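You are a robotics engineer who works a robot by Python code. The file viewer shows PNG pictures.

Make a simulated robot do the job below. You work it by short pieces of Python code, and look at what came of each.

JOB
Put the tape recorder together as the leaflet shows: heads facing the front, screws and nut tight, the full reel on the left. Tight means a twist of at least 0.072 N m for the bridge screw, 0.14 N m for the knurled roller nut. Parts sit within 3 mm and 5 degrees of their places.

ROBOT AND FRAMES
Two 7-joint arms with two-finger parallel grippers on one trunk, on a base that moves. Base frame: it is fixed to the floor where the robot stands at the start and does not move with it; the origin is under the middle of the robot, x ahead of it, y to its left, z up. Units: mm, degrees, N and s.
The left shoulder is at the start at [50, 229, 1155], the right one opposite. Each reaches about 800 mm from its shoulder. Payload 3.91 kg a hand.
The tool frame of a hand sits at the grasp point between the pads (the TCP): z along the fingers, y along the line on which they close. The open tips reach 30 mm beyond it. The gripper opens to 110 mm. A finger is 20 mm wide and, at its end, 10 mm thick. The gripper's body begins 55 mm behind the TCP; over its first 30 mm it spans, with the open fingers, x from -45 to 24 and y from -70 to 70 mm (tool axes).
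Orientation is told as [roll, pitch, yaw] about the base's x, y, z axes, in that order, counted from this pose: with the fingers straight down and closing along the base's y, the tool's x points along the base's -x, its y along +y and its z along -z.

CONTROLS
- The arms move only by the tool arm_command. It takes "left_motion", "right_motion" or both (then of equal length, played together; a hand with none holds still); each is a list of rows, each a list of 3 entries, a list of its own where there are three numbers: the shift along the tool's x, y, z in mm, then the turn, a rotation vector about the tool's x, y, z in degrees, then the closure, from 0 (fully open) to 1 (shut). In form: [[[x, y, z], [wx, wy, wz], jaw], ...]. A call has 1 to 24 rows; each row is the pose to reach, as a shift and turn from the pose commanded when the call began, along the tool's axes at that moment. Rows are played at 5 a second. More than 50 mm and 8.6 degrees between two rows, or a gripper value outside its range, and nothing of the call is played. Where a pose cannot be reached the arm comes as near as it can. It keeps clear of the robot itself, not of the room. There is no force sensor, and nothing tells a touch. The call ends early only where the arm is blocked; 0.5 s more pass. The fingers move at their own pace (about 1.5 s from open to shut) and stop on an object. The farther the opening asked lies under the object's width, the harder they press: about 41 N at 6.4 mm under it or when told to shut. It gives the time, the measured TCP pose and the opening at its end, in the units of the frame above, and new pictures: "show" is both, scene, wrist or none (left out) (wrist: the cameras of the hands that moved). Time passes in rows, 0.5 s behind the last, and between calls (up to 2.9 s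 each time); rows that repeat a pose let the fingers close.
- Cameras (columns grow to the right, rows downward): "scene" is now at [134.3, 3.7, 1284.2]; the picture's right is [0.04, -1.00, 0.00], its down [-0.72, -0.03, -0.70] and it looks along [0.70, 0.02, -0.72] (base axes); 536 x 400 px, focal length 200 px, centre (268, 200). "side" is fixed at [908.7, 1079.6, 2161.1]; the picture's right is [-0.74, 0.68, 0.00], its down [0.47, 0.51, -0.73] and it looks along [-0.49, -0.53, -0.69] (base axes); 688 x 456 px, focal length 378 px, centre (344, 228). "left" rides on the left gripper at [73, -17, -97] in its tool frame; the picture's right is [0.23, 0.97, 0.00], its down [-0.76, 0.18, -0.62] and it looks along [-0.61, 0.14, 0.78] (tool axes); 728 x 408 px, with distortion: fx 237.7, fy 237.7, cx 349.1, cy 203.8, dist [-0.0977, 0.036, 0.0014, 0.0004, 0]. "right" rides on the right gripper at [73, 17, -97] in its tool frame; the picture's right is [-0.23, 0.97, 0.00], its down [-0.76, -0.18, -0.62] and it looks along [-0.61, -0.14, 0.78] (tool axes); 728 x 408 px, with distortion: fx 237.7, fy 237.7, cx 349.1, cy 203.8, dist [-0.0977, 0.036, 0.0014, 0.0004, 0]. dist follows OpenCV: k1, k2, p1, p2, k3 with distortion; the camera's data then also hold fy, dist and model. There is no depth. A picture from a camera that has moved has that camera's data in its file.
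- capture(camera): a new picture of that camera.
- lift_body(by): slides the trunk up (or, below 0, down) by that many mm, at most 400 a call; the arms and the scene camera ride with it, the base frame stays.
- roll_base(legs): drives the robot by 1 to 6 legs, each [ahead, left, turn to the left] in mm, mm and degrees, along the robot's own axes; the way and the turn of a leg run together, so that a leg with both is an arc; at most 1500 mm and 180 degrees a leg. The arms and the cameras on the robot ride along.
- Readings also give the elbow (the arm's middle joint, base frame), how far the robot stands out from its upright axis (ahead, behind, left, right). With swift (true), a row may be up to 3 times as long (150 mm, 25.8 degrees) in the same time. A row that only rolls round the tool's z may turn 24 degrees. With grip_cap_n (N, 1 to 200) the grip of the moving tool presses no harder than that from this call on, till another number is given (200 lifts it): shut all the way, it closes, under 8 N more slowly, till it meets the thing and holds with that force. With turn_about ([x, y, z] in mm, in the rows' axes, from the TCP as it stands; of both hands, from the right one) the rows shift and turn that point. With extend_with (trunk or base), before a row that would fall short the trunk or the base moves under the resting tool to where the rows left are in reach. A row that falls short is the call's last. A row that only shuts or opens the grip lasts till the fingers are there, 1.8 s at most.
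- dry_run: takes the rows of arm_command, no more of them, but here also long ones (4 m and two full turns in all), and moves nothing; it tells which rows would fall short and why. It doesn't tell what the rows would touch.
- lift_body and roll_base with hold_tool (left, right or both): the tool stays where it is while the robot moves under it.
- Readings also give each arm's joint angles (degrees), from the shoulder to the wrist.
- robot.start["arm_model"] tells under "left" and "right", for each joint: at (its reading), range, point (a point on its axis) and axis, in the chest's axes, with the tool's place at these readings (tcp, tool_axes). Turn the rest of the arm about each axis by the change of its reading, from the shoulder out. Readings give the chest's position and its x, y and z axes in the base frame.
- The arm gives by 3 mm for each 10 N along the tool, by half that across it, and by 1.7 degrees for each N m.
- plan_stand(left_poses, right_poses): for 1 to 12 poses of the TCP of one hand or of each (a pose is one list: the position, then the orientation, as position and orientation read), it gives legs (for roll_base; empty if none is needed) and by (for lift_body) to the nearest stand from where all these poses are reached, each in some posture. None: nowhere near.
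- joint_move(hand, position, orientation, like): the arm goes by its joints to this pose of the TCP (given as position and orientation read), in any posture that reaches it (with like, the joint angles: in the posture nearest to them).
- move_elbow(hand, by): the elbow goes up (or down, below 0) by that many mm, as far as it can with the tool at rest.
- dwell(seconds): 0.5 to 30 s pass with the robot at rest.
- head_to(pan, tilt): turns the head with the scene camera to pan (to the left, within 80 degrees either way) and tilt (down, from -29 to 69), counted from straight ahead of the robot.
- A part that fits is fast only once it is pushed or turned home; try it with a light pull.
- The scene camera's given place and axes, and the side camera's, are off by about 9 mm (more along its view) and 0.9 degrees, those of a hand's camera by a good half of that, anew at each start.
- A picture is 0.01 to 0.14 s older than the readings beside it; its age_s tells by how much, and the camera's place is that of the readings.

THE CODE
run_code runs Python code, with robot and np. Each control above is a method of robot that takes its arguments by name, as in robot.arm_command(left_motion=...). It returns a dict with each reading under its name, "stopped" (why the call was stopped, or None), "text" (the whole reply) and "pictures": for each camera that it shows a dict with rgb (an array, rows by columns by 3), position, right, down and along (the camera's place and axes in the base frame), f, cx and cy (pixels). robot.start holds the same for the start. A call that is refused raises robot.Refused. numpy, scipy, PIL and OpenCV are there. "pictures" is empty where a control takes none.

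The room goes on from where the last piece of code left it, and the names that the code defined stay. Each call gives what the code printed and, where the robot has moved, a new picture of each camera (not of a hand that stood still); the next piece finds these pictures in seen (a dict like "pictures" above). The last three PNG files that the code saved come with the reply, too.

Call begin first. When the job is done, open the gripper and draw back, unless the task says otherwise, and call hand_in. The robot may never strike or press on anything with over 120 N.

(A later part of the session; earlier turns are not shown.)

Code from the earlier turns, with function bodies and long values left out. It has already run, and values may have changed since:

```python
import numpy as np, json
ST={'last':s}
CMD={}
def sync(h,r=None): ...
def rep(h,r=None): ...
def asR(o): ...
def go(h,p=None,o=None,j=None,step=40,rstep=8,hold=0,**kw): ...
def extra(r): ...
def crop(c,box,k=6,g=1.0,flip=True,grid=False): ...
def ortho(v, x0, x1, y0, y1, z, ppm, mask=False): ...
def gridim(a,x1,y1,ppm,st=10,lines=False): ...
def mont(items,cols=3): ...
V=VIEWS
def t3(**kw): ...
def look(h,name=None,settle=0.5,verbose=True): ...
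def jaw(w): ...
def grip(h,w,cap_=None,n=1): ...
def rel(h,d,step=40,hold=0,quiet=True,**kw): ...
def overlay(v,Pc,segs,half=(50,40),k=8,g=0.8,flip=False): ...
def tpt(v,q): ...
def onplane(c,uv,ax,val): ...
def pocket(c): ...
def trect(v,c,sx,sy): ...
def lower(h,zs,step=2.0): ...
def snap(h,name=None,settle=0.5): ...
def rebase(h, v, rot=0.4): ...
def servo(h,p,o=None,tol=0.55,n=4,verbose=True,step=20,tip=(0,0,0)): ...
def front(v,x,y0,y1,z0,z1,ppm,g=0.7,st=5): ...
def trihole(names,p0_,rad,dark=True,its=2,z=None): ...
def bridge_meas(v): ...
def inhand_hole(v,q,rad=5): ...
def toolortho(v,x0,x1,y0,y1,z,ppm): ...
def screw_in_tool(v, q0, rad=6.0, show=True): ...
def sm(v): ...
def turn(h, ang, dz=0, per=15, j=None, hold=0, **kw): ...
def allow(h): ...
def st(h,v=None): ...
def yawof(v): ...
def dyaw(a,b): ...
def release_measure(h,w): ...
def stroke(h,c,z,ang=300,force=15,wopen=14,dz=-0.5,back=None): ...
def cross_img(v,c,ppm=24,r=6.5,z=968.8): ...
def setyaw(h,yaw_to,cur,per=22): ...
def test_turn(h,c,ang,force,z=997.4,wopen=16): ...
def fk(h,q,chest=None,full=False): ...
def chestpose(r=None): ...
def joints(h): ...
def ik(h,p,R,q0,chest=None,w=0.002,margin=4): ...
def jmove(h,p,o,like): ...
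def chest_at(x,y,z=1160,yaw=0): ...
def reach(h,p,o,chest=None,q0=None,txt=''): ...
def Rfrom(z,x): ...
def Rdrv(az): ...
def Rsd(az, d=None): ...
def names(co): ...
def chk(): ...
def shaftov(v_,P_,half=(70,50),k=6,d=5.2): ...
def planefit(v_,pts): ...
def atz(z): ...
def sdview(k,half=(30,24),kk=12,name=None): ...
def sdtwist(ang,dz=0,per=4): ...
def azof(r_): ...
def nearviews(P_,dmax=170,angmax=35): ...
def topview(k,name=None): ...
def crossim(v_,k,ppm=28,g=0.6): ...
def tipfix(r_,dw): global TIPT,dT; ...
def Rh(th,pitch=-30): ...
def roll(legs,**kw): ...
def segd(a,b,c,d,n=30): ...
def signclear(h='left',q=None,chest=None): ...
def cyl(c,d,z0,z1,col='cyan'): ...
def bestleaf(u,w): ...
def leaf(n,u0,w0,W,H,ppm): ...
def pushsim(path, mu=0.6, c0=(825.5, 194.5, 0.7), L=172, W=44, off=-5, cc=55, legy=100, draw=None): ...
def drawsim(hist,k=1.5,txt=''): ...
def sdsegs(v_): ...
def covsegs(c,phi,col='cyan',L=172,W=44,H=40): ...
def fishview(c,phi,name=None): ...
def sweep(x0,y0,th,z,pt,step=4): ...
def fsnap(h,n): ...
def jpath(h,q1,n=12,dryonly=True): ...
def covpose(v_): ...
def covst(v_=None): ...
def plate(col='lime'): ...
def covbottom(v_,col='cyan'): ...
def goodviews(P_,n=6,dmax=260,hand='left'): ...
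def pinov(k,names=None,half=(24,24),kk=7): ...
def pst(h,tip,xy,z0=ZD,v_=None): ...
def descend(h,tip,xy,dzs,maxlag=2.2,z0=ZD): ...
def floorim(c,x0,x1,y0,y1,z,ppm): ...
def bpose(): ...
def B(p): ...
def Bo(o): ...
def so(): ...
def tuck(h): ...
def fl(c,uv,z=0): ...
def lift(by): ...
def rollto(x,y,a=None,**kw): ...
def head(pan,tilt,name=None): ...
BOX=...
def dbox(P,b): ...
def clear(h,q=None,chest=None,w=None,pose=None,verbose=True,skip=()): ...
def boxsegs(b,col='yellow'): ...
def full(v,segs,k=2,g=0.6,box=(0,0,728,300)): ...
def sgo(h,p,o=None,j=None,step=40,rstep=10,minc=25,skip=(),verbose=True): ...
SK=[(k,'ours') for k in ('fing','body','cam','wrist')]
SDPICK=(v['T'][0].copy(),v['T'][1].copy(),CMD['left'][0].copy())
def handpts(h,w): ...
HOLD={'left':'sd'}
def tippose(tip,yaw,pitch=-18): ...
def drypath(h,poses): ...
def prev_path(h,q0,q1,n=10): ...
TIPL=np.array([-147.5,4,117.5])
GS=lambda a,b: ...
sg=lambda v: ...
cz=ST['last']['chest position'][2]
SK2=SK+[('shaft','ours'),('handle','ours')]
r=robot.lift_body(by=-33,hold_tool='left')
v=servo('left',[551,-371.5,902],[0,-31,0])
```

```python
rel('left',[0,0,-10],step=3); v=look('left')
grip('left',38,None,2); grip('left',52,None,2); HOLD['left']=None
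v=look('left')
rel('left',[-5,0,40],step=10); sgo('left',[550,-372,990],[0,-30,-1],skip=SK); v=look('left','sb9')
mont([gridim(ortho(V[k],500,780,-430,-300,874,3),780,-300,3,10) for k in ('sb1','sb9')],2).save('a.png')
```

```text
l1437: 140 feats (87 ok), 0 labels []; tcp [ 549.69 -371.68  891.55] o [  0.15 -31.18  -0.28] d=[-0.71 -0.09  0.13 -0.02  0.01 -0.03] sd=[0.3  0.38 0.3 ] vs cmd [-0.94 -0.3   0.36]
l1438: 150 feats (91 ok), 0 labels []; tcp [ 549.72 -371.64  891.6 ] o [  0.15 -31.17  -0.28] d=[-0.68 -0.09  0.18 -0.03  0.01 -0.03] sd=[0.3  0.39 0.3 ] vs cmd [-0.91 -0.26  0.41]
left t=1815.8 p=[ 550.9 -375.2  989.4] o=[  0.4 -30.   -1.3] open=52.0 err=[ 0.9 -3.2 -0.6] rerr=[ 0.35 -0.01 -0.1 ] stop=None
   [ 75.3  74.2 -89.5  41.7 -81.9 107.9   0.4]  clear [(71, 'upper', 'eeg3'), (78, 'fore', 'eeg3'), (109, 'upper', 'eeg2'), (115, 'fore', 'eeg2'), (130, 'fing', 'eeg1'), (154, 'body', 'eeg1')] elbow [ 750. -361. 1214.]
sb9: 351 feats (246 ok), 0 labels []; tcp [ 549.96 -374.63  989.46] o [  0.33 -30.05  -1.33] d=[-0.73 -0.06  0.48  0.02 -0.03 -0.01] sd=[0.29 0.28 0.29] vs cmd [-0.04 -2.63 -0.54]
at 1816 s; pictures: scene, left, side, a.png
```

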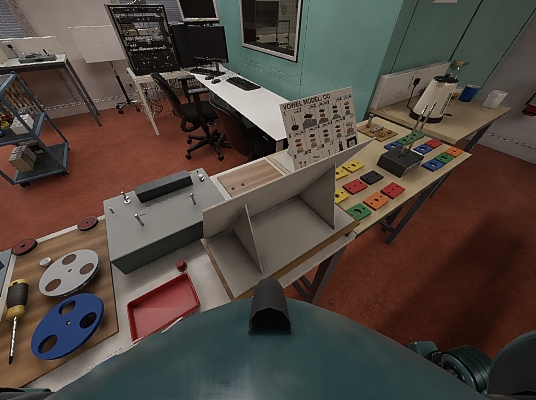

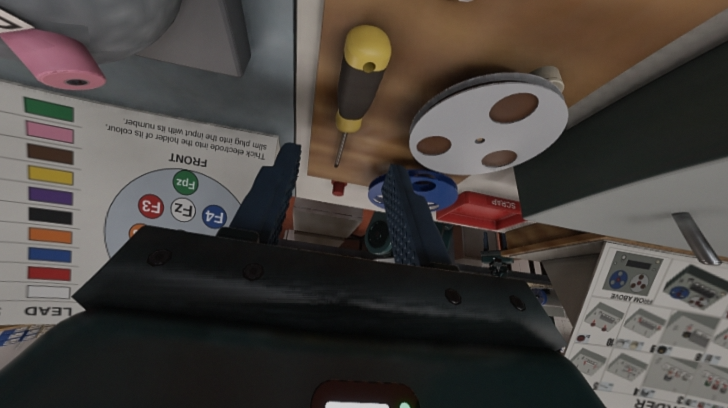

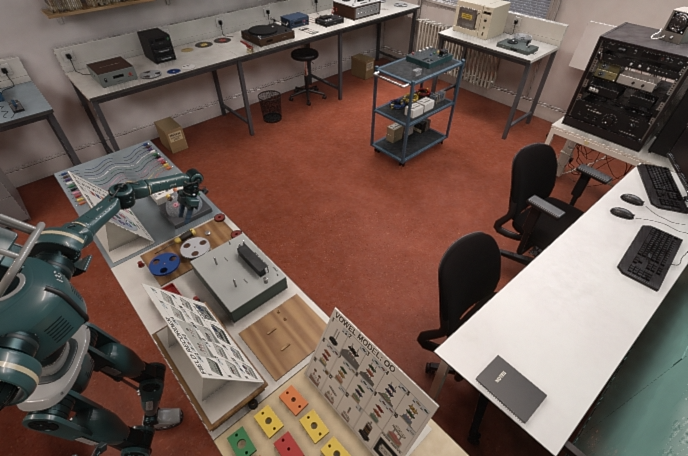

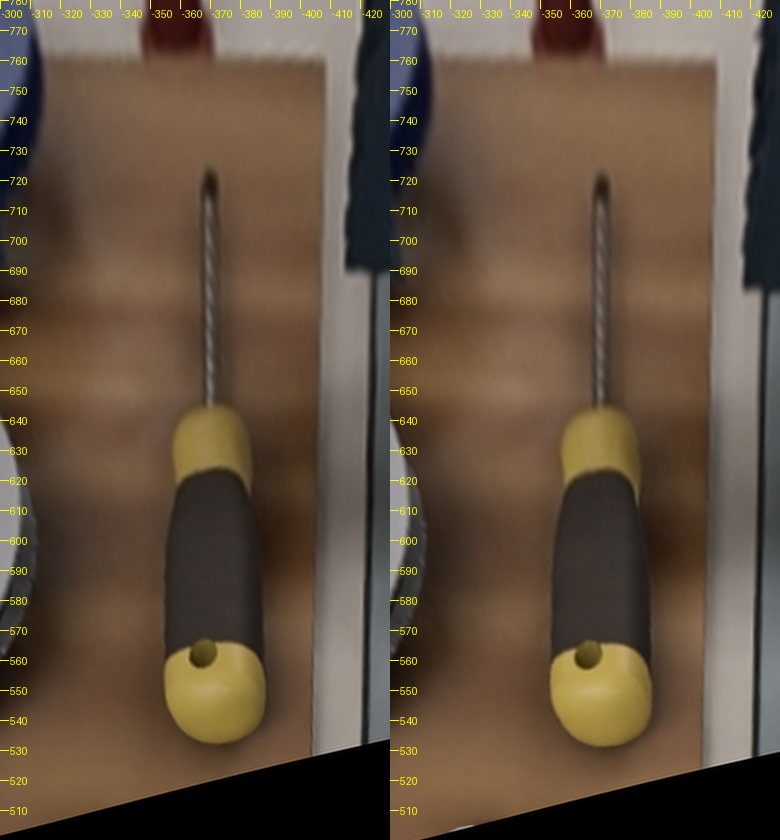

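```python
lift(30)
sgo('left',[550,-280,1090],[0,-20,-10],skip=SK)
rollto(1320,-20,145); clear('left')
sgo('left',[760,-180,1090],[0,-15,-70],skip=SK,rstep=15)
sgo('left',[885,-170,1080],[0,-5,-85],skip=SK,rstep=15)
rollto(1320,-20,180); clear('left')
cz=ST['last']['chest position'][2]
sgo('left',B([260,330,900]),Bo([0,0,90]))
sgo('left',B([180,370,cz-540]),Bo([0,0,90])); so()
for i in range(5):
    if joints('left')[2]<-15:
        r=robot.move_elbow(hand='left',by=-40); ST['last']=r; print(extra(r),joints('left'),r['left_elbow'])
rollto(1330,1000,180); clear('left')
```

```text
None [] [-487.0, 16.0]
stands out [443.0, 295.0, 754.0, 472.0] base [1169.1, -19.8, 145.0] chest [1171.2, -19.0, 1265.4]
left t=1819.6 p=[ 552.7 -278.8 1092.6] o=[ -0.3 -20.3  -9.8] open=52.0 err=[2.7 1.2 2.6] rerr=[-0.33 -0.25  0.1 ] stop=None
   [ 86.4  79.6 -84.3  71.4 -85.7 111.2  17.8]  clear [(78, 'upper', 'eeg3'), (85, 'fore', 'eeg3'), (131, 'fing', 'deck'), (139, 'upper', 'eeg2'), (146, 'fore', 'eeg2'), (167, 'body', 'deck')] elbow [ 765. -383. 1263.]
None []
stands out [475.0, 295.0, 652.0, 473.0] base [1319.3, -20.4, 145.2] chest [1320.8, -19.2, 1264.1]
  clear [(71, 'upper', 'eeg3'), (78, 'fore', 'eeg3'), (139, 'upper', 'eeg2'), (139, 'fing', 'deck'), (146, 'fore', 'eeg2'), (147, 'body', 'eeg2')] elbow [ 915. -383. 1262.]
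left t=1826.3 p=[ 760.6 -180.8 1089. ] o=[ -0.3 -15.1 -70. ] open=52.0 err=[ 0.6 -0.8 -1. ] rerr=[-0.19  0.24 -0.08] stop=None
   [ 84.3  79.2 -82.  104.1 -93.6 107.4 -11. ]  clear [(70, 'upper', 'eeg3'), (77, 'fore', 'eeg3'), (112, 'fing', 'deck'), (130, 'cam', 'leafl'), (137, 'upper', 'eeg2'), (144, 'fore', 'eeg2')] elbow [ 914. -382. 1259.]
left t=1829.1 p=[ 885.7 -169.3 1078.8] o=[ -0.3  -4.9 -85.1] open=52.0 err=[ 0.7  0.7 -1.2] rerr=[ 0.07  0.31 -0.13] stop=None
   [ 81.   95.  -80.6 136.2 -90.1  94.5  -9.1]  clear [(74, 'upper', 'eeg3'), (81, 'fore', 'eeg3'), (131, 'cam', 'leafl'), (144, 'upper', 'eeg2'), (151, 'fore', 'eeg2'), (175, 'wrist', 'leafl')] elbow [ 977. -438. 1269.]
None []
stands out [364.0, 295.0, 602.0, 473.0] base [1322.9, -19.2, 179.6] chest [1323.2, -18.8, 1264.3]
  clear [(95, 'body', 'eeg3'), (108, 'body', 'eeg2'), (120, 'wrist', 'eeg3'), (125, 'fing', 'eeg3'), (127, 'fing', 'eeg2'), (130, 'cam', 'eeg3')] elbow [1277. -558. 1269.]
left t=1835.8 p=[1061.5 -346.   901.8] o=[ -0.2   0.1 -90.5] open=52.0 err=[0.9  1.38 1.8 ] rerr=[ 0.1  0.2 -0.1] stop=None
   [  58.1   83.9  -98.1  131.1 -121.2   63.4  -35.2]  clear [(105, 'fing', 'ours'), (119, 'body', 'eeg1'), (119, 'body', 'eeg2'), (119, 'body', 'eeg3'), (125, 'body', 'ours'), (147, 'fore', 'eeg3')] elbow [1227. -553. 1234.]
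left t=1839.0 p=[1139.7 -388.2  725.9] o=[ -0.2   0.1 -90.4] open=52.0 err=[-0.62 -0.27  1.6 ] rerr=[0.1 0.2 0. ] stop=None
   [  38.5   71.8 -111.6  106.3 -148.4   35.2  -19.8]  clear [(145, 'body', 'ours'), (168, 'wrist', 'ours'), (171, 'fore', 'ours'), (174, 'fing', 'ours'), (176, 'body', 'eeg1'), (176, 'body', 'eeg2')] elbow [1204. -536. 1170.]
stands out [295.0, 295.0, 583.0, 473.0] base [1322.9, -19.2, 179.6] chest [1323.4, -18.9, 1264.1]
[] [ -16.1   67.6  -45.   106.3 -143.4   46.4  -44.5] [1291.4, -528.8, 1136.3]
[] [ -33.    53.7  -17.5  106.2 -144.5   56.1  -61.8] [1354.8, -496.8, 1099.6]
[] [ -36.9   36.9   -1.3  106.1 -149.1   65.7  -78.6] [1403.7, -433.9, 1055.3]
None []
stands out [295.0, 295.0, 481.0, 473.0] base [1331.3, 1009.8, 179.8] chest [1329.7, 1008.5, 1264.1]
  clear [(137, 'body', 'top'), (159, 'wrist', 'top'), (162, 'fore', 'top'), (167, 'body', 'apron'), (169, 'cam', 'top'), (170, 'fing', 'top')] elbow [1411.  593. 1054.]
at 1853 s; pictures: scene, right, left, side
```

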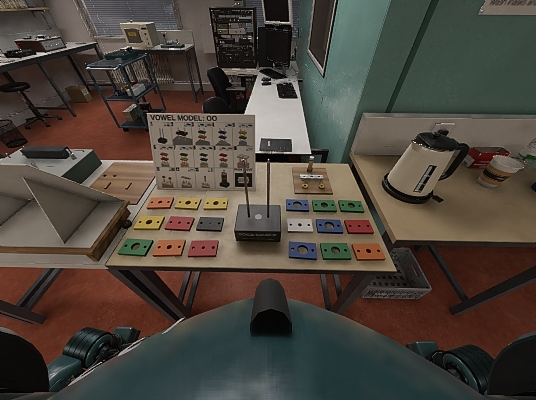

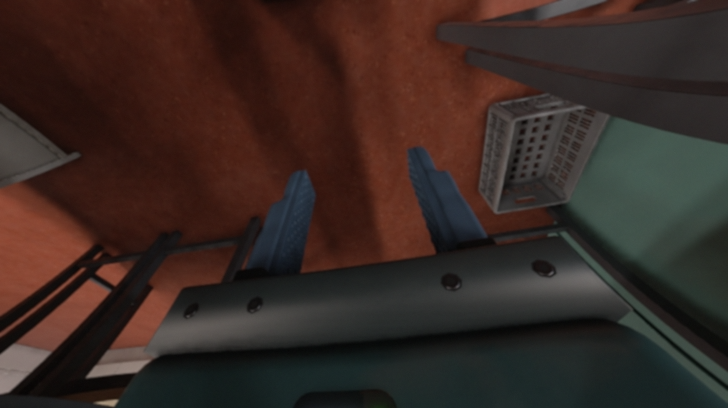

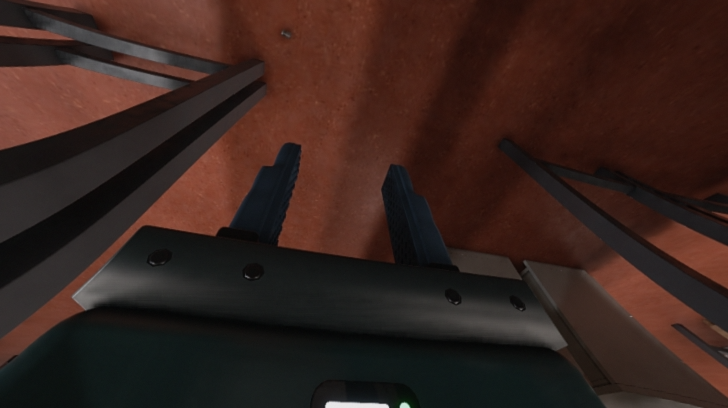

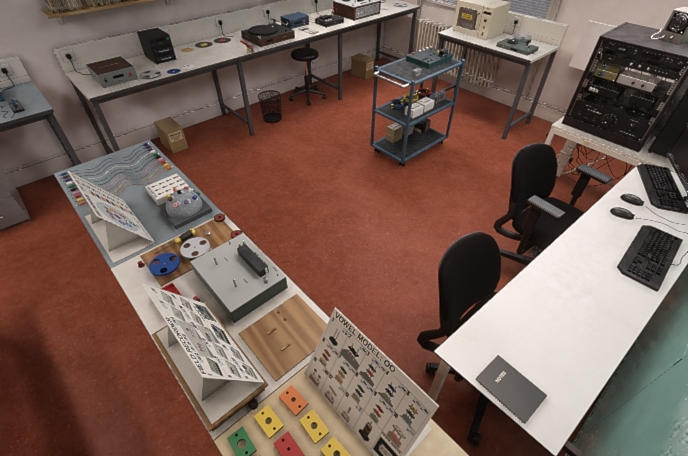

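```python
lift(-245); lift(-237); clear('left')
rollto(1300,1000,140); clear('left'); print(joints('left'))
sgo('left',[965,700,170],[0,0,-60],rstep=15,j=jaw(45))
rollto(1295,940,140,hold_tool='left'); clear('left')
sgo('left',[969,646,100],[0,0,-8],rstep=15)
v=fsnap('left','gp0')
gridim(ortho(v,930,1010,606,686,8.5,8),1010,686,8,5).point(lambda x:int(255*(x/255)**0.6)).save('a.png')
```

```text
None [] [-240.0, 263.0]
stands out [295.0, 295.0, 481.0, 472.0] base [1331.3, 1009.8, 179.8] chest [1330.8, 1008.2, 1021.2]
None [] [-3.0, 500.0]
stands out [295.0, 295.0, 482.0, 472.0] base [1331.3, 1009.8, 179.8] chest [1330.6, 1009.2, 783.7]
  clear [(177, 'body', 'leg'), (191, 'body', 'leg2'), (201, 'fore', 'leg'), (208, 'wrist', 'leg'), (213, 'fing', 'leg'), (214, 'fing', 'floor')] elbow [1412.  594.  573.]
None []
stands out [295.0, 295.0, 482.0, 472.0] base [1297.2, 999.4, 139.5] chest [1298.3, 997.4, 783.5]
  clear [(91, 'shoulder', 'top'), (114, 'upper', 'top'), (117, 'shoulder', 'apron'), (133, 'fore', 'leg'), (137, 'upper', 'leg'), (139, 'upper', 'apron')] elbow [1092.  628.  573.]
[ -36.8   37.    -1.5  106.  -149.2   65.6  -78.4]
left t=1866.3 p=[963.9 701.2 169.8] o=[ -0.1   0.2 -59.7] open=45.5 err=[-1.1  1.2 -0.2] rerr=[0.12 0.19 0.3 ] stop=None
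   [ -42.6   16.9   21.6   85.4 -145.5   52.4  -47.6]  clear [(70, 'body', 'leg'), (91, 'shoulder', 'top'), (97, 'fore', 'leg'), (104, 'wrist', 'leg'), (114, 'upper', 'top'), (116, 'fing', 'leg')] elbow [1190.  661.  554.]
None []
stands out [295.0, 295.0, 457.0, 472.0] base [1297.0, 937.2, 140.1] chest [1297.2, 938.7, 782.1]
  clear [(71, 'body', 'leg'), (92, 'shoulder', 'top'), (98, 'fore', 'leg'), (105, 'wrist', 'leg'), (115, 'upper', 'top'), (117, 'shoulder', 'apron')] elbow [1198.  628.  534.]
left t=1872.0 p=[969.  644.4 100.3] o=[ 0.2  0.3 -8.1] open=45.5 err=[ 0.  -1.6  0.3] rerr=[ 0.24  0.27 -0.1 ] stop=None
   [ -30.6   12.3   23.3   65.6 -148.2   44.7   -6.7]  clear [(37, 'body', 'leg'), (52, 'fore', 'leg'), (55, 'cam', 'leg'), (59, 'wrist', 'leg'), (68, 'fing', 'floor'), (69, 'fing', 'leg')] elbow [1170.  650.  513.]
at 1872 s; pictures: scene, right, left, side, a.png
```

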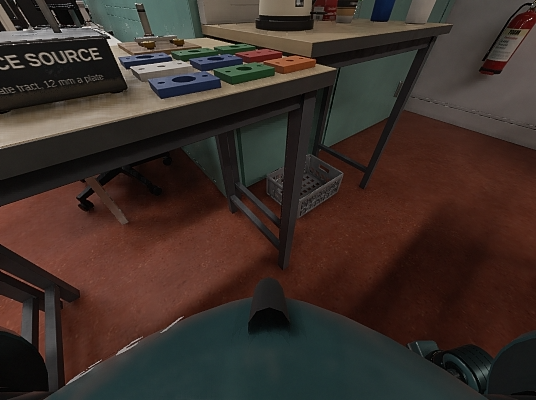

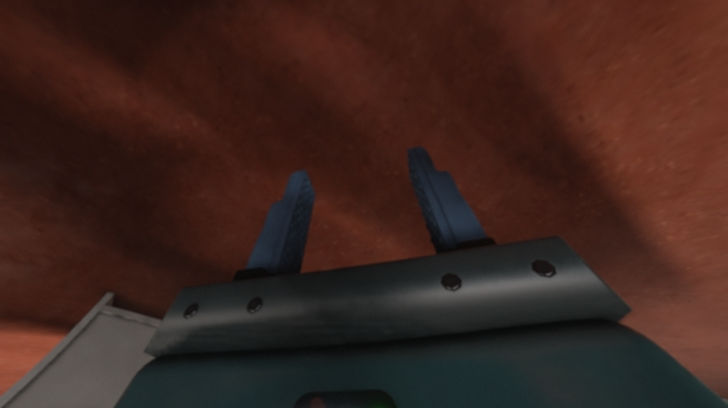

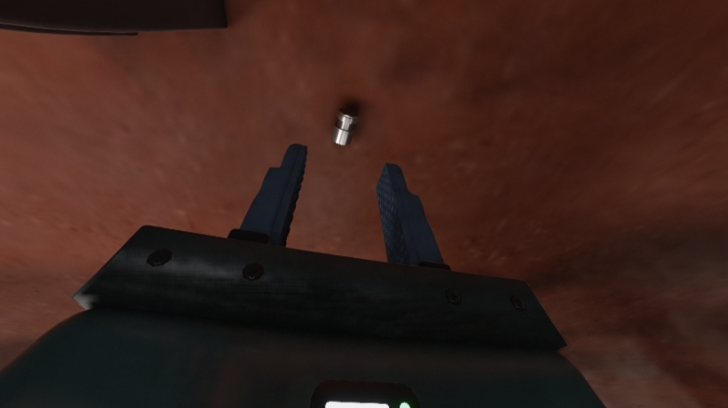

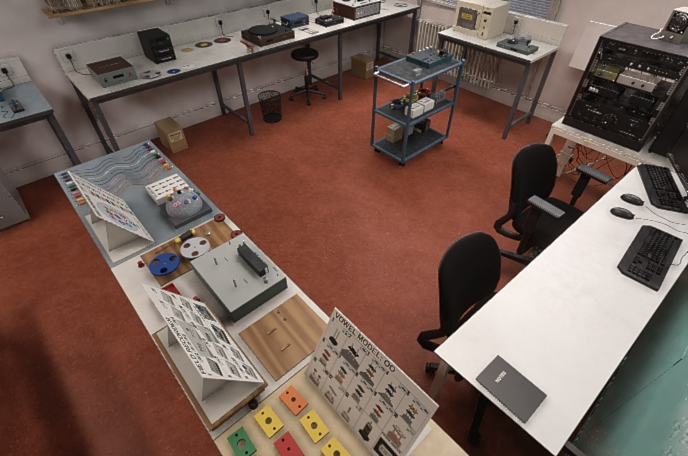

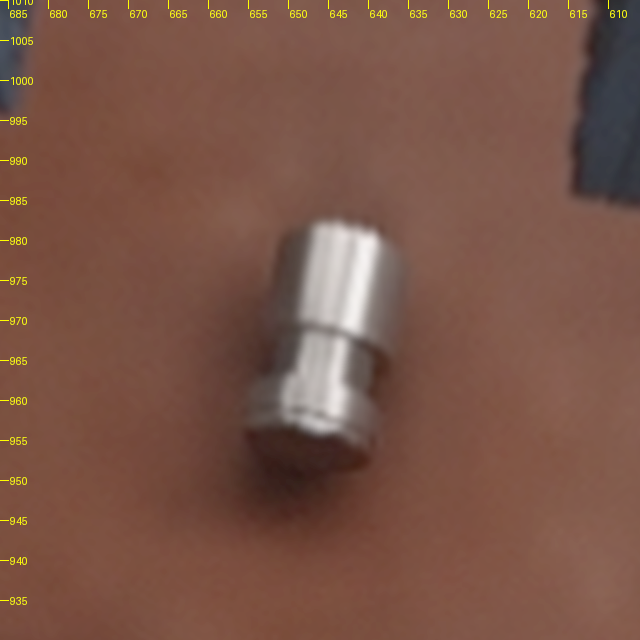

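```python
FF=[('fing','floor')]
sgo('left',[966,645.5,55],[0,0,-10],skip=FF,step=25); v=fsnap('left','gp1'); print(v['T'][0])
go('left',CMD['left'][0]+np.array([966,645.5,34.5])-v['T'][0],step=5,quiet=False); v=fsnap('left','gp2'); print(v['T'][0])
a=gridim(ortho(v,930,1010,606,686,8.5,6),1010,686,6,5).point(lambda x:int(255*(x/255)**0.6))
grip('left',0,25,3); rep('left')
go('left',CMD['left'][0]+[0,0,50],step=10,quiet=False); v=fsnap('left','gp3')
mont([a,crop(v,(290,100,410,220),4,0.6,False,10)],2).save('a.png')
```

```text
left t=1874.5 p=[968.  645.1  54.3] o=[ 0.   0.2 -9.9] open=45.5 err=[ 2.  -0.4 -0.7] rerr=[0.03 0.2  0.1 ] stop=None
   [ -22.5   26.9   -9.9   46.1 -129.2   26.4    2.9]  clear [(34, 'body', 'leg'), (51, 'fore', 'leg'), (56, 'cam', 'leg'), (58, 'wrist', 'leg'), (67, 'fing', 'leg'), (68, 'cam', 'str')] elbow [1091.  632.  519.]
[967.55 645.34  55.18]
left t=1876.4 p=[965.  645.1  34.5] o=[ 0.   0.2 -9.8] open=45.5 err=[ 0.55 -0.56  0.18] rerr=[0.03 0.2  0.2 ] stop=None
[964.8  645.6   33.95]
left t=1878.7 p=[964.9 645.1  34.5] o=[ 0.   0.2 -9.8] open=15.6 err=[ 0.45 -0.56  0.18] rerr=[0.03 0.2  0.2 ] stop=None
left t=1880.1 p=[965.4 644.7  84.2] o=[ 0.   0.2 -9.9] open=15.6 err=[ 0.95 -0.96 -0.12] rerr=[0.03 0.2  0.1 ] stop=None
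at 1881 s; pictures: scene, left, side, a.png
```

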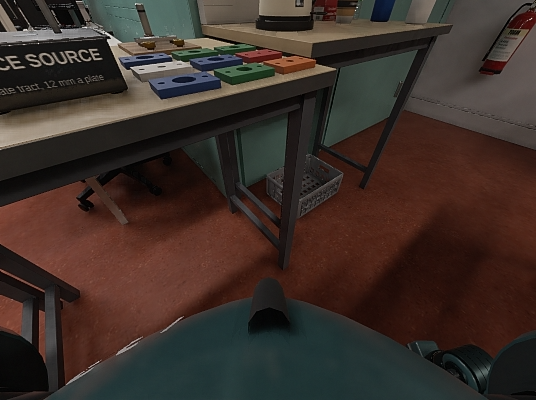

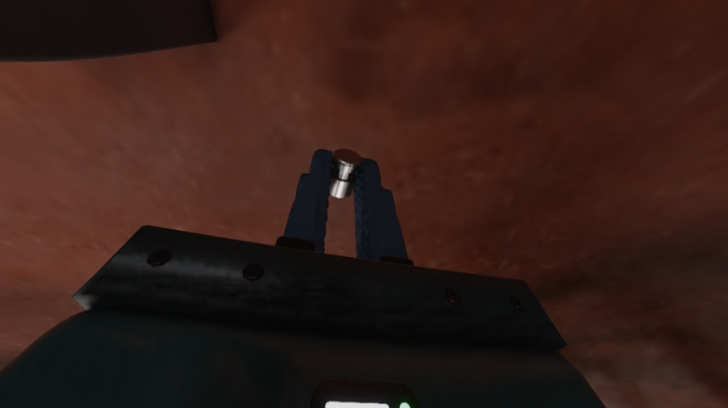

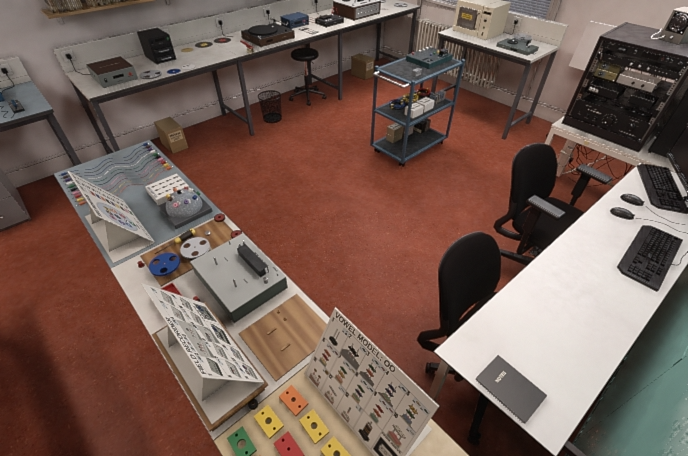

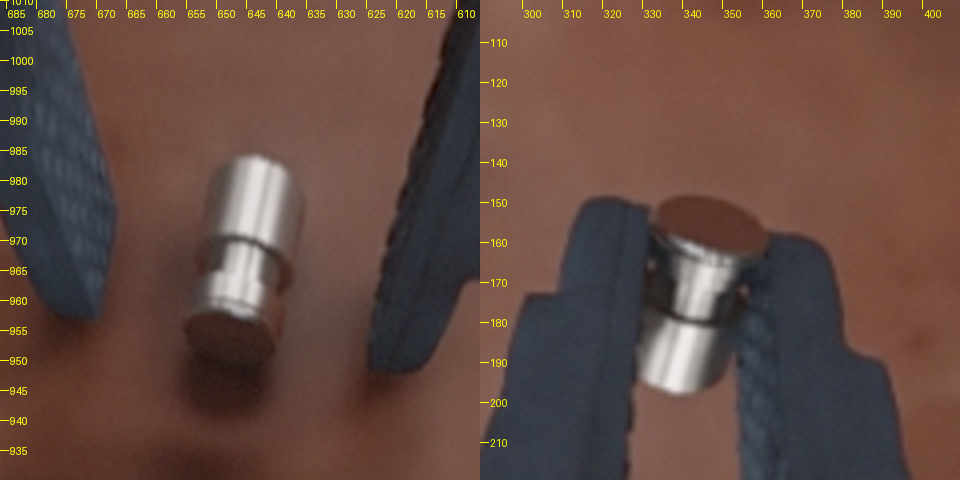

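```python
rollto(1300,1000,140); clear('left')
sgo('left',[965,720,200],[0,0,-80],rstep=15)
rollto(1330,1000,180); clear('left'); print(joints('left'))
lift(245); lift(200); rep('left')
rollto(1325,450,180); clear('left'); clear('right'); print(joints('right'))
c=head(0,50,'h9')
for k in ('l1323',): pass
print([k for k in V if k.startswith(('ro','pr'))])
```

```text
None []
stands out [295.0, 295.0, 514.0, 472.0] base [1301.9, 1003.5, 140.0] chest [1302.2, 1000.2, 782.9]
  clear [(53, 'fing', 'floor'), (88, 'body', 'leg'), (96, 'shoulder', 'top'), (106, 'fore', 'leg'), (111, 'body', 'str'), (113, 'wrist', 'leg')] elbow [1103.  663.  540.]
left t=1886.2 p=[966.2 719.8 198.3] o=[ -0.1   0.  -80.3] open=15.6 err=[ 1.2 -0.2 -1.7] rerr=[-0.02  0.1  -0.3 ] stop=None
   [ -45.3   58.7  -21.3   94.5 -145.5   31.9  -11.2]  clear [(67, 'upper', 'leg'), (71, 'fore', 'leg'), (86, 'upper', 'leg2'), (93, 'fore', 'leg2'), (96, 'shoulder', 'top'), (104, 'body', 'leg')] elbow [1031.  589.  652.]
None []
stands out [295.0, 295.0, 558.0, 472.0] base [1329.0, 998.2, 179.8] chest [1330.5, 997.6, 783.6]
  clear [(168, 'fing', 'floor'), (251, 'wrist', 'floor'), (254, 'body', 'floor'), (254, 'cam', 'leg'), (257, 'shoulder', 'top'), (262, 'cam', 'leg2')] elbow [1384.  507.  653.]
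[ -45.3   58.7  -21.2   94.5 -145.5   31.9  -11. ]
None [] [-248.0, 255.0]
stands out [295.0, 295.0, 558.0, 472.0] base [1329.0, 998.2, 179.7] chest [1329.7, 997.2, 1026.7]
None [] [-448.0, 55.0]
stands out [295.0, 295.0, 559.0, 473.0] base [1329.0, 998.2, 179.7] chest [1328.9, 998.1, 1226.9]
left t=1895.4 p=[1249.9  566.7  643.3] o=[ -0.2   0.  -40.4] open=15.6 err=[0. 0. 0.] rerr=[0. 0. 0.] stop=None
None []
stands out [295.0, 295.0, 560.0, 473.0] base [1328.4, 444.8, 180.0] chest [1325.8, 448.8, 1226.6]
  clear [(228, 'cam', 'ours'), (256, 'cam', 'leafl'), (262, 'body', 'ours'), (268, 'fore', 'ours'), (275, 'wrist', 'ours'), (286, 'fore', 'leafl')] elbow [1381.  -42. 1097.]
  clear [(171, 'body', 'top'), (193, 'wrist', 'top'), (196, 'fing', 'top'), (201, 'body', 'apron'), (201, 'fore', 'top'), (202, 'cam', 'top')] elbow [1457.  855. 1047.]
[ -49.6   34.3    8.   122.  -150.4   71.4  -77.7]
[]
at 1902 s; pictures: scene, right, left, side
```

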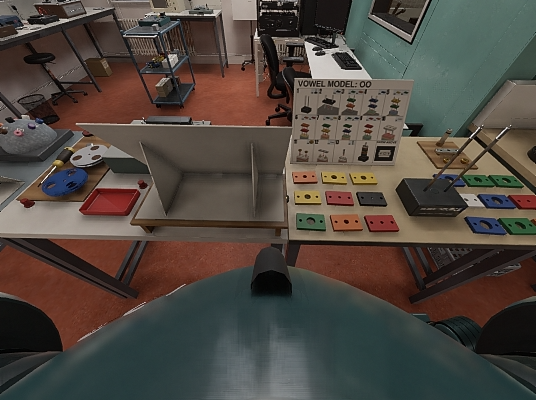

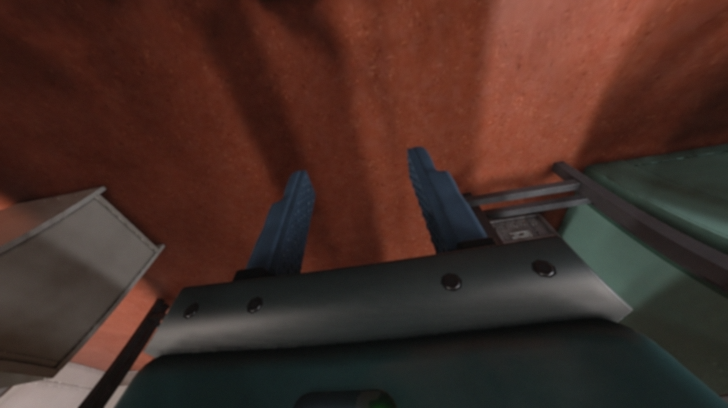

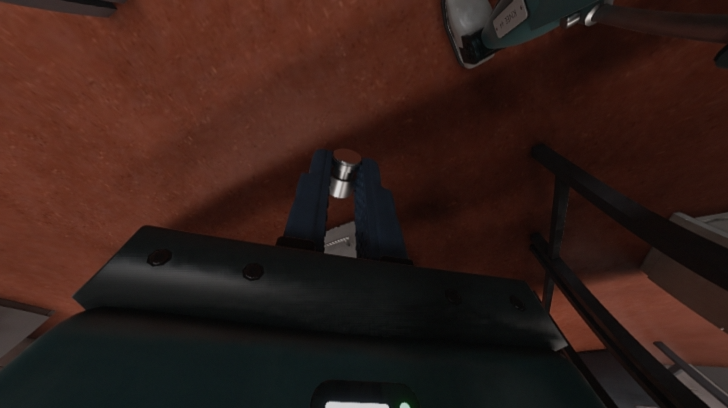

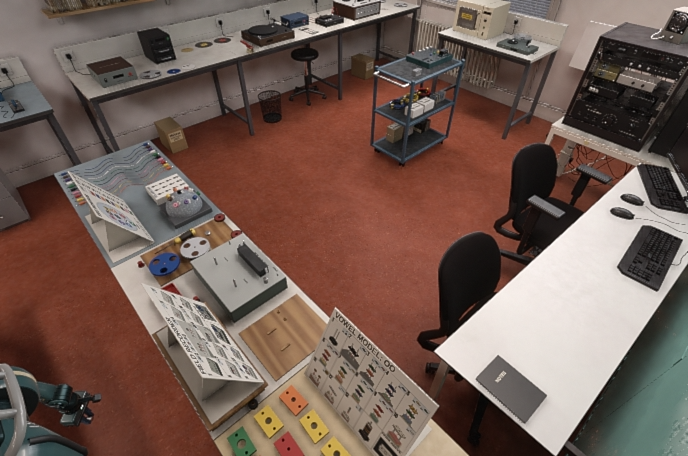

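```python
BOX['rods']=([720,920,850],[880,1070,1190]); BOX['vsign']=([430,535,850],[600,920,1140]); BOX['plates']=([640,525,850],[925,850,864])
del BOX['leafl']
BOX['shelf']=([711,63,900],[912,508,912]); BOX['sleg']=([711,470,850],[912,487,900])
for i,(x0,x1,z1) in enumerate(((715,905,990),(755,905,1070),(800,890,1160))): BOX[f'leaf{i}']=([x0,68,912],[x1,502,z1])
def rollerpose(o,c=(779,503.5,857)):
    R=asR(o); return np.array(c,float)-R@[0,0,24],R
for bx,by,yaw in ((1280,450,180),(1250,560,170),(1280,600,160)):
    ch=chest_at(bx,by,1226,yaw); print(bx,by,yaw,'shoulder',np.round(ch[0]+ch[1]@[50,-229,0]))
    for o_ in ([0,-38,-90],[0,45,90]):
        p,R=rollerpose(o_)
        for j7 in (-100,100):
            q,e=ik('right',p,R,[70,50,-80,70,-100,80,j7],ch,w=0.01); c_=clear('right',q,ch,w=45,pose=(p,R),verbose=False,skip=[('fing','ours'),('fing','top')])
            print('   ',o_,np.round(p),np.round(q),'%.1f'%e,[(round(d),a,b) for d,a,b in c_[:4]])
```

```text
1280 450 180 shoulder [1230.  679. 1226.]
    [0, -38, -90] [779. 518. 876.] [  94.   23. -143.   83. -160.  -21. -124.] 31.1 [(4, 'fing', 'sleg'), (6, 'fing', 'plates'), (15, 'body', 'leaf0'), (15, 'body', 'leaf1')]
    [0, -38, -90] [779. 518. 876.] [ 55.  32. -72.  79. -87.  58. 123.] 0.0 [(4, 'fing', 'sleg'), (6, 'fing', 'plates'), (15, 'body', 'leaf0'), (15, 'body', 'leaf1')]
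    [0, 45, 90] [779. 520. 874.] [ 52.  33. -70.  77. -79.  55. -65.] 0.0 [(3, 'fing', 'plates'), (4, 'fing', 'sleg'), (14, 'cam', 'leaf1'), (16, 'cam', 'leaf0')]
    [0, 45, 90] [779. 520. 874.] [ 48.  32. -63.  77. -84.  59. -65.] 0.0 [(3, 'fing', 'plates'), (4, 'fing', 'sleg'), (14, 'cam', 'leaf1'), (16, 'cam', 'leaf0')]
1250 560 170 shoulder [1241.  794. 1226.]
    [0, -38, -90] [779. 518. 876.] [  94.   -6. -143.   73. -160.  -21. -110.] 19.8 [(4, 'fing', 'sleg'), (6, 'fing', 'plates'), (15, 'body', 'leaf0'), (15, 'body', 'leaf1')]
    [0, -38, -90] [779. 518. 876.] [ 56.   6. -76.  68. -97.  59. 130.] 0.0 [(4, 'fing', 'sleg'), (6, 'fing', 'plates'), (15, 'body', 'leaf0'), (15, 'body', 'leaf1')]
    [0, 45, 90] [779. 520. 874.] [ 53.   7. -73.  68. -91.  55. -57.] 0.0 [(3, 'fing', 'plates'), (4, 'fing', 'sleg'), (14, 'cam', 'leaf1'), (16, 'cam', 'leaf0')]
    [0, 45, 90] [779. 520. 874.] [ 41.   1. -52.  68.  70. -69. 120.] 0.0 [(3, 'fing', 'plates'), (4, 'fing', 'sleg'), (14, 'cam', 'leaf1'), (16, 'cam', 'leaf0')]
1280 600 160 shoulder [1311.  832. 1226.]
    [0, -38, -90] [779. 518. 876.] [  88.  -19. -142.   56. -160.  -27. -110.] 46.4 [(4, 'fing', 'sleg'), (6, 'fing', 'plates'), (15, 'body', 'leaf0'), (15, 'body', 'leaf1')]
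    [0, -38, -90] [779. 518. 876.] [ 65. -19. -90.  37. -76.  54. 114.] 8.4 [(4, 'fing', 'sleg'), (6, 'fing', 'plates'), (15, 'body', 'leaf0'), (15, 'body', 'leaf1')]
    [0, 45, 90] [779. 520. 874.] [ 63. -19. -90.  33. -66.  53. -76.] 4.5 [(3, 'fing', 'plates'), (4, 'fing', 'sleg'), (14, 'cam', 'leaf1'), (16, 'cam', 'leaf0')]
    [0, 45, 90] [779. 520. 874.] [ 63. -19. -90.  33. 113. -53. 104.] 4.5 [(3, 'fing', 'plates'), (4, 'fing', 'sleg'), (14, 'cam', 'leaf1'), (16, 'cam', 'leaf0')]
at 1902 s; pictures: none, as the robot has not moved
```

```python
cz=ST['last']['chest position'][2]
sgo('right',B([210,-340,cz-560]),Bo([0,0,-90]))
for i in range(5):
    if joints('right')[0]<25:
        r=robot.move_elbow(hand='right',by=40); ST['last']=r; print(extra(r),joints('right'),r['right_elbow'])
sgo('right',B([255,-330,900]),Bo([0,0,-100]))
sgo('right',B([330,-300,1020]),Bo([0,0,-150]),rstep=15)
sgo('right',[880,700,1020],[0,-10,-50],rstep=15,j=jaw(48))
```

```text
right t=1904.1 p=[1120.1  784.7  666.8] o=[ 0.2  0.2 89.9] open=59.7 err=[ 1.11 -0.37  0.2 ] rerr=[-0.2  0.2 -0. ] stop=None
   [ -29.1   29.5   -5.   101.8 -155.5   69.   -79.3]  clear [(123, 'body', 'top'), (125, 'fore', 'top'), (132, 'wrist', 'top'), (140, 'fore', 'plates'), (141, 'body', 'apron'), (144, 'cam', 'top')] elbow [1390.  829.  980.]
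[] [ -24.3   45.2  -21.6  101.7 -149.3   61.3  -63. ] [1353.2, 889.9, 1013.3]
[] [ -10.5   58.1  -45.8  101.6 -145.4   52.5  -47. ] [1295.5, 934.1, 1050.2]
[] [  19.9   64.8  -86.1  101.6 -144.7   43.   -29.1] [1225.7, 948.8, 1087.9]
[] [  61.1   55.8 -141.1  102.  -152.7   31.     3. ] [1120.3, 927.1, 1121.9]
right t=1914.1 p=[1071.2  772.9  899.7] o=[-0.1  0.1 80. ] open=59.7 err=[-2.78 -2.24 -0.3 ] rerr=[-0.12 -0.08  0.1 ] stop=None
   [  81.    88.  -114.1  136.7 -115.4   68.1  -26.4]  clear [(95, 'fing', 'top'), (107, 'fing', 'plates'), (117, 'body', 'plates'), (119, 'body', 'top'), (131, 'fing', 'apron'), (150, 'wrist', 'top')] elbow [1250.  986. 1209.]
right t=1917.7 p=[ 998.   743.9 1018.3] o=[-0.1  0.1 29.9] open=59.7 err=[-0.92 -1.28 -1.7 ] rerr=[-0.14  0.04  0.  ] stop=None
   [ 93.4  77.4 -96.3 131.6 -91.3  87.1  24.2]  clear [(133, 'fing', 'plates'), (140, 'fing', 'top'), (142, 'body', 'rods'), (150, 'fore', 'rods'), (164, 'wrist', 'rods'), (167, 'fing', 'rods')] elbow [1190.  975. 1225.]
right t=1922.8 p=[ 878.9  698.8 1022. ] o=[ -0.1 -10.2 -50.2] open=47.7 err=[-1.1 -1.2  2. ] rerr=[-0.22 -0.05 -0.22] stop=None
   [ 90.   55.5 -93.8 100.2 -80.6  85.3  94. ]  clear [(81, 'fore', 'rods'), (110, 'cam', 'rods'), (124, 'fing', 'plates'), (125, 'body', 'leaf2'), (126, 'body', 'leaf1'), (136, 'fing', 'top')] elbow [1084.  921. 1227.]
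at 1923 s; pictures: scene, right, side
```

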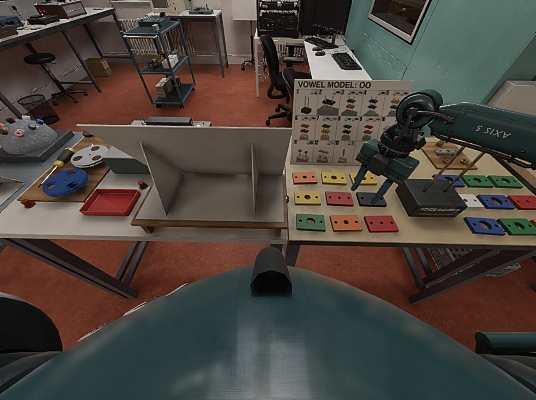

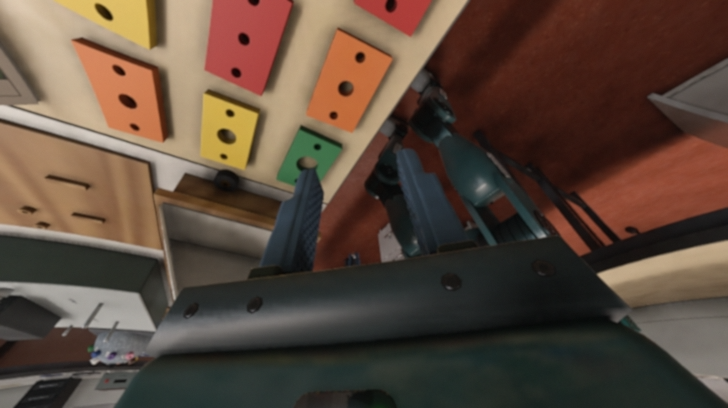

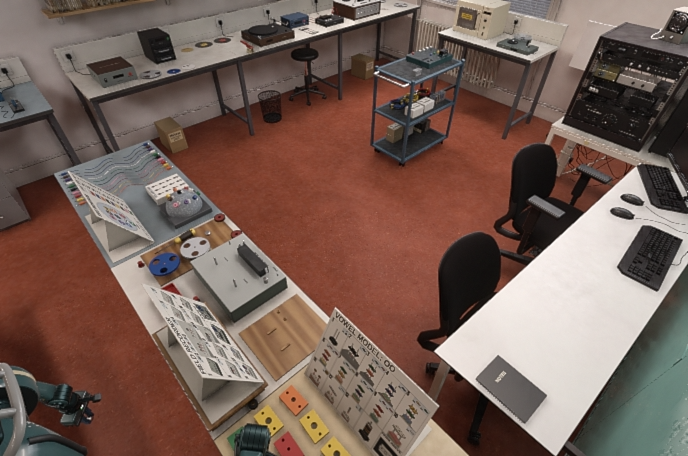

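```python
v=fsnap('right','pr0')
rollto(1280,440,180); clear('right')
sgo('right',[790,630,980],[0,-10,-85]); v=fsnap('right','pr1')
sgo('right',[779,590,935],[0,-30,-90]); v=fsnap('right','pr2')
sgo('right',[779,555,915],[0,-38,-90],minc=12); v=fsnap('right','pr3')
ROC=np.array([779,503.5,850.])
sg2=cyl(ROC[:2],27,850,862)+boxsegs(([711,440,900],[912,508,912]),'cyan')+boxsegs(([711,470,850],[912,487,900]),'lime')
mont([overlay(k,ROC+[0,0,15],sg2,half=(90,55),k=4,g=0.6) for k in ('pr0','pr1','pr2','pr3')],2).save('a.png')
```

```text
None []
stands out [521.0, 295.0, 558.0, 537.0] base [1279.8, 442.3, 180.0] chest [1278.2, 443.2, 1229.3]
  clear [(55, 'fore', 'rods'), (100, 'upper', 'rods'), (114, 'cam', 'rods'), (121, 'body', 'leaf2'), (122, 'body', 'leaf1'), (124, 'fing', 'plates')] elbow [1037.  917. 1228.]
right t=1928.5 p=[789.6 630.6 980.6] o=[  0.1 -10.1 -84.9] open=47.7 err=[-0.4  0.6  0.6] rerr=[-0.09 -0.11  0.12] stop=None
   [ 85.5  44.9 -94.7  94.  -86.2  75.5 132.8]  clear [(59, 'fore', 'rods'), (63, 'upper', 'rods'), (85, 'fing', 'plates'), (91, 'body', 'leaf1'), (95, 'body', 'leaf2'), (97, 'fing', 'top')] elbow [ 996.  877. 1209.]
right t=1931.1 p=[778.4 591.8 936.5] o=[  0.1 -30.  -90.1] open=47.7 err=[-0.6  1.8  1.5] rerr=[-0.   -0.09 -0.05] stop=None
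   [ 73.3  44.7 -88.9  87.6 -77.   59.5 125.1]  clear [(40, 'fing', 'plates'), (52, 'fing', 'top'), (59, 'fore', 'rods'), (60, 'fing', 'shelf'), (66, 'fing', 'leaf0'), (66, 'fing', 'leaf1')] elbow [1004.  876. 1162.]
right t=1932.8 p=[779.1 555.  914.2] o=[  0.  -37.9 -90. ] open=47.7 err=[ 0.1  0.  -0.8] rerr=[0.1 0.  0. ] stop=None
   [ 67.5  41.7 -86.4  84.9 -72.9  53.5 120.2]  clear [(21, 'fing', 'plates'), (22, 'fing', 'shelf'), (31, 'fing', 'leaf0'), (31, 'fing', 'leaf1'), (31, 'fing', 'leaf2'), (33, 'fing', 'top')] elbow [1002.  864. 1137.]
at 1933 s; pictures: scene, right, left, side, a.png
```

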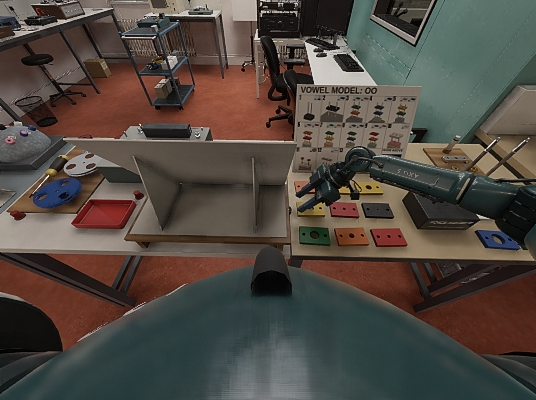

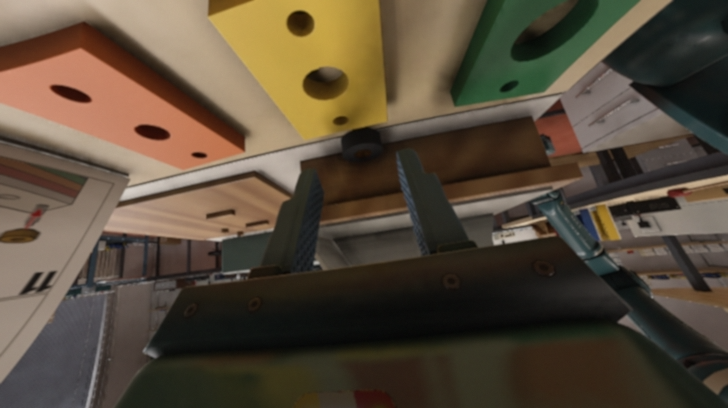

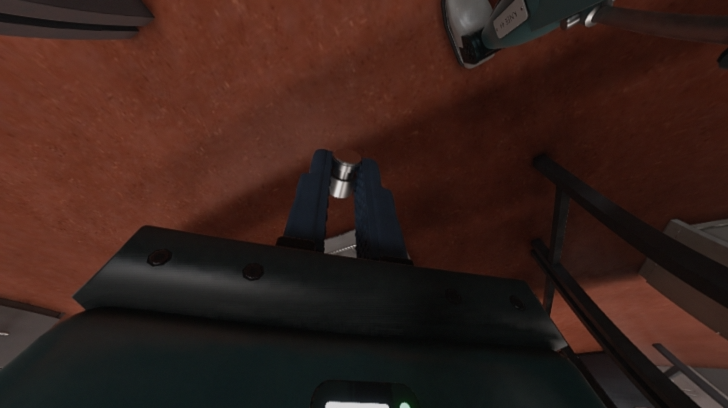

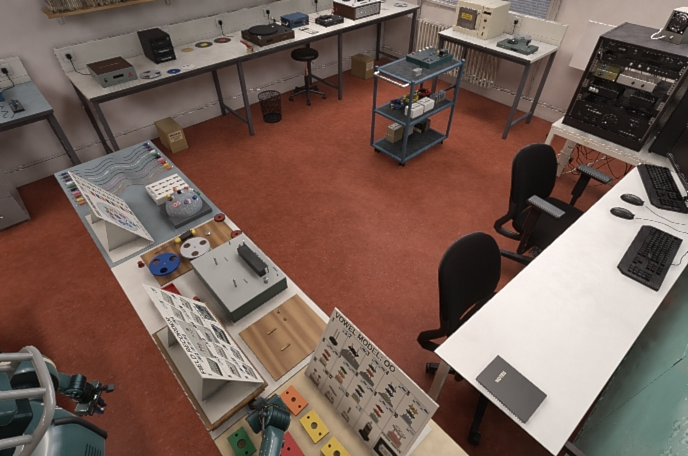

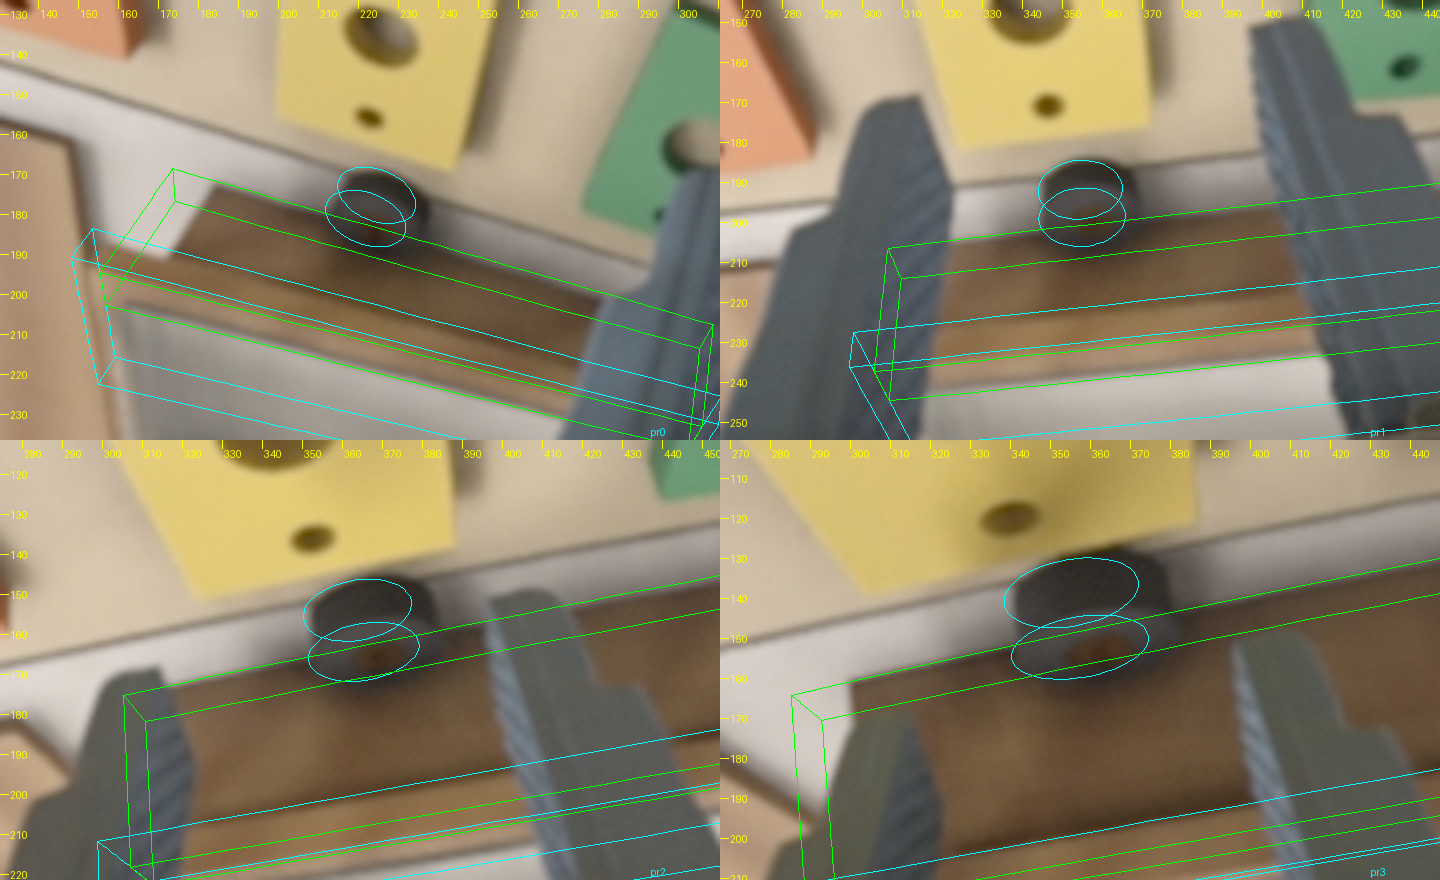

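```python
print('plate corners',t3(pr1=(324,181),pr2=(324.5,151),pr3=(304.5,139.5)),t3(pr1=(372,175.5),pr2=(388,138),pr3=(386,121.5)))
ROC=np.array([782.4,504,850.])
sg2=cyl(ROC[:2],30,850,862)+cyl(ROC[:2],11,862,862)+boxsegs(([714,440,900],[912,503,912]),'yellow')
mont([overlay(k,ROC+[0,0,25],sg2,half=(60,50),k=6,g=0.55) for k in ('pr0','pr1','pr2','pr3')],2).save('a.png')
```

```text
plate corners (array([748.4, 539.5, 861.7]), array([0.96, 0.39, 0.57])) (array([802.92, 539.9 , 862.6 ]), array([0.23, 0.27, 0.14]))
at 1933 s; pictures: a.png
```

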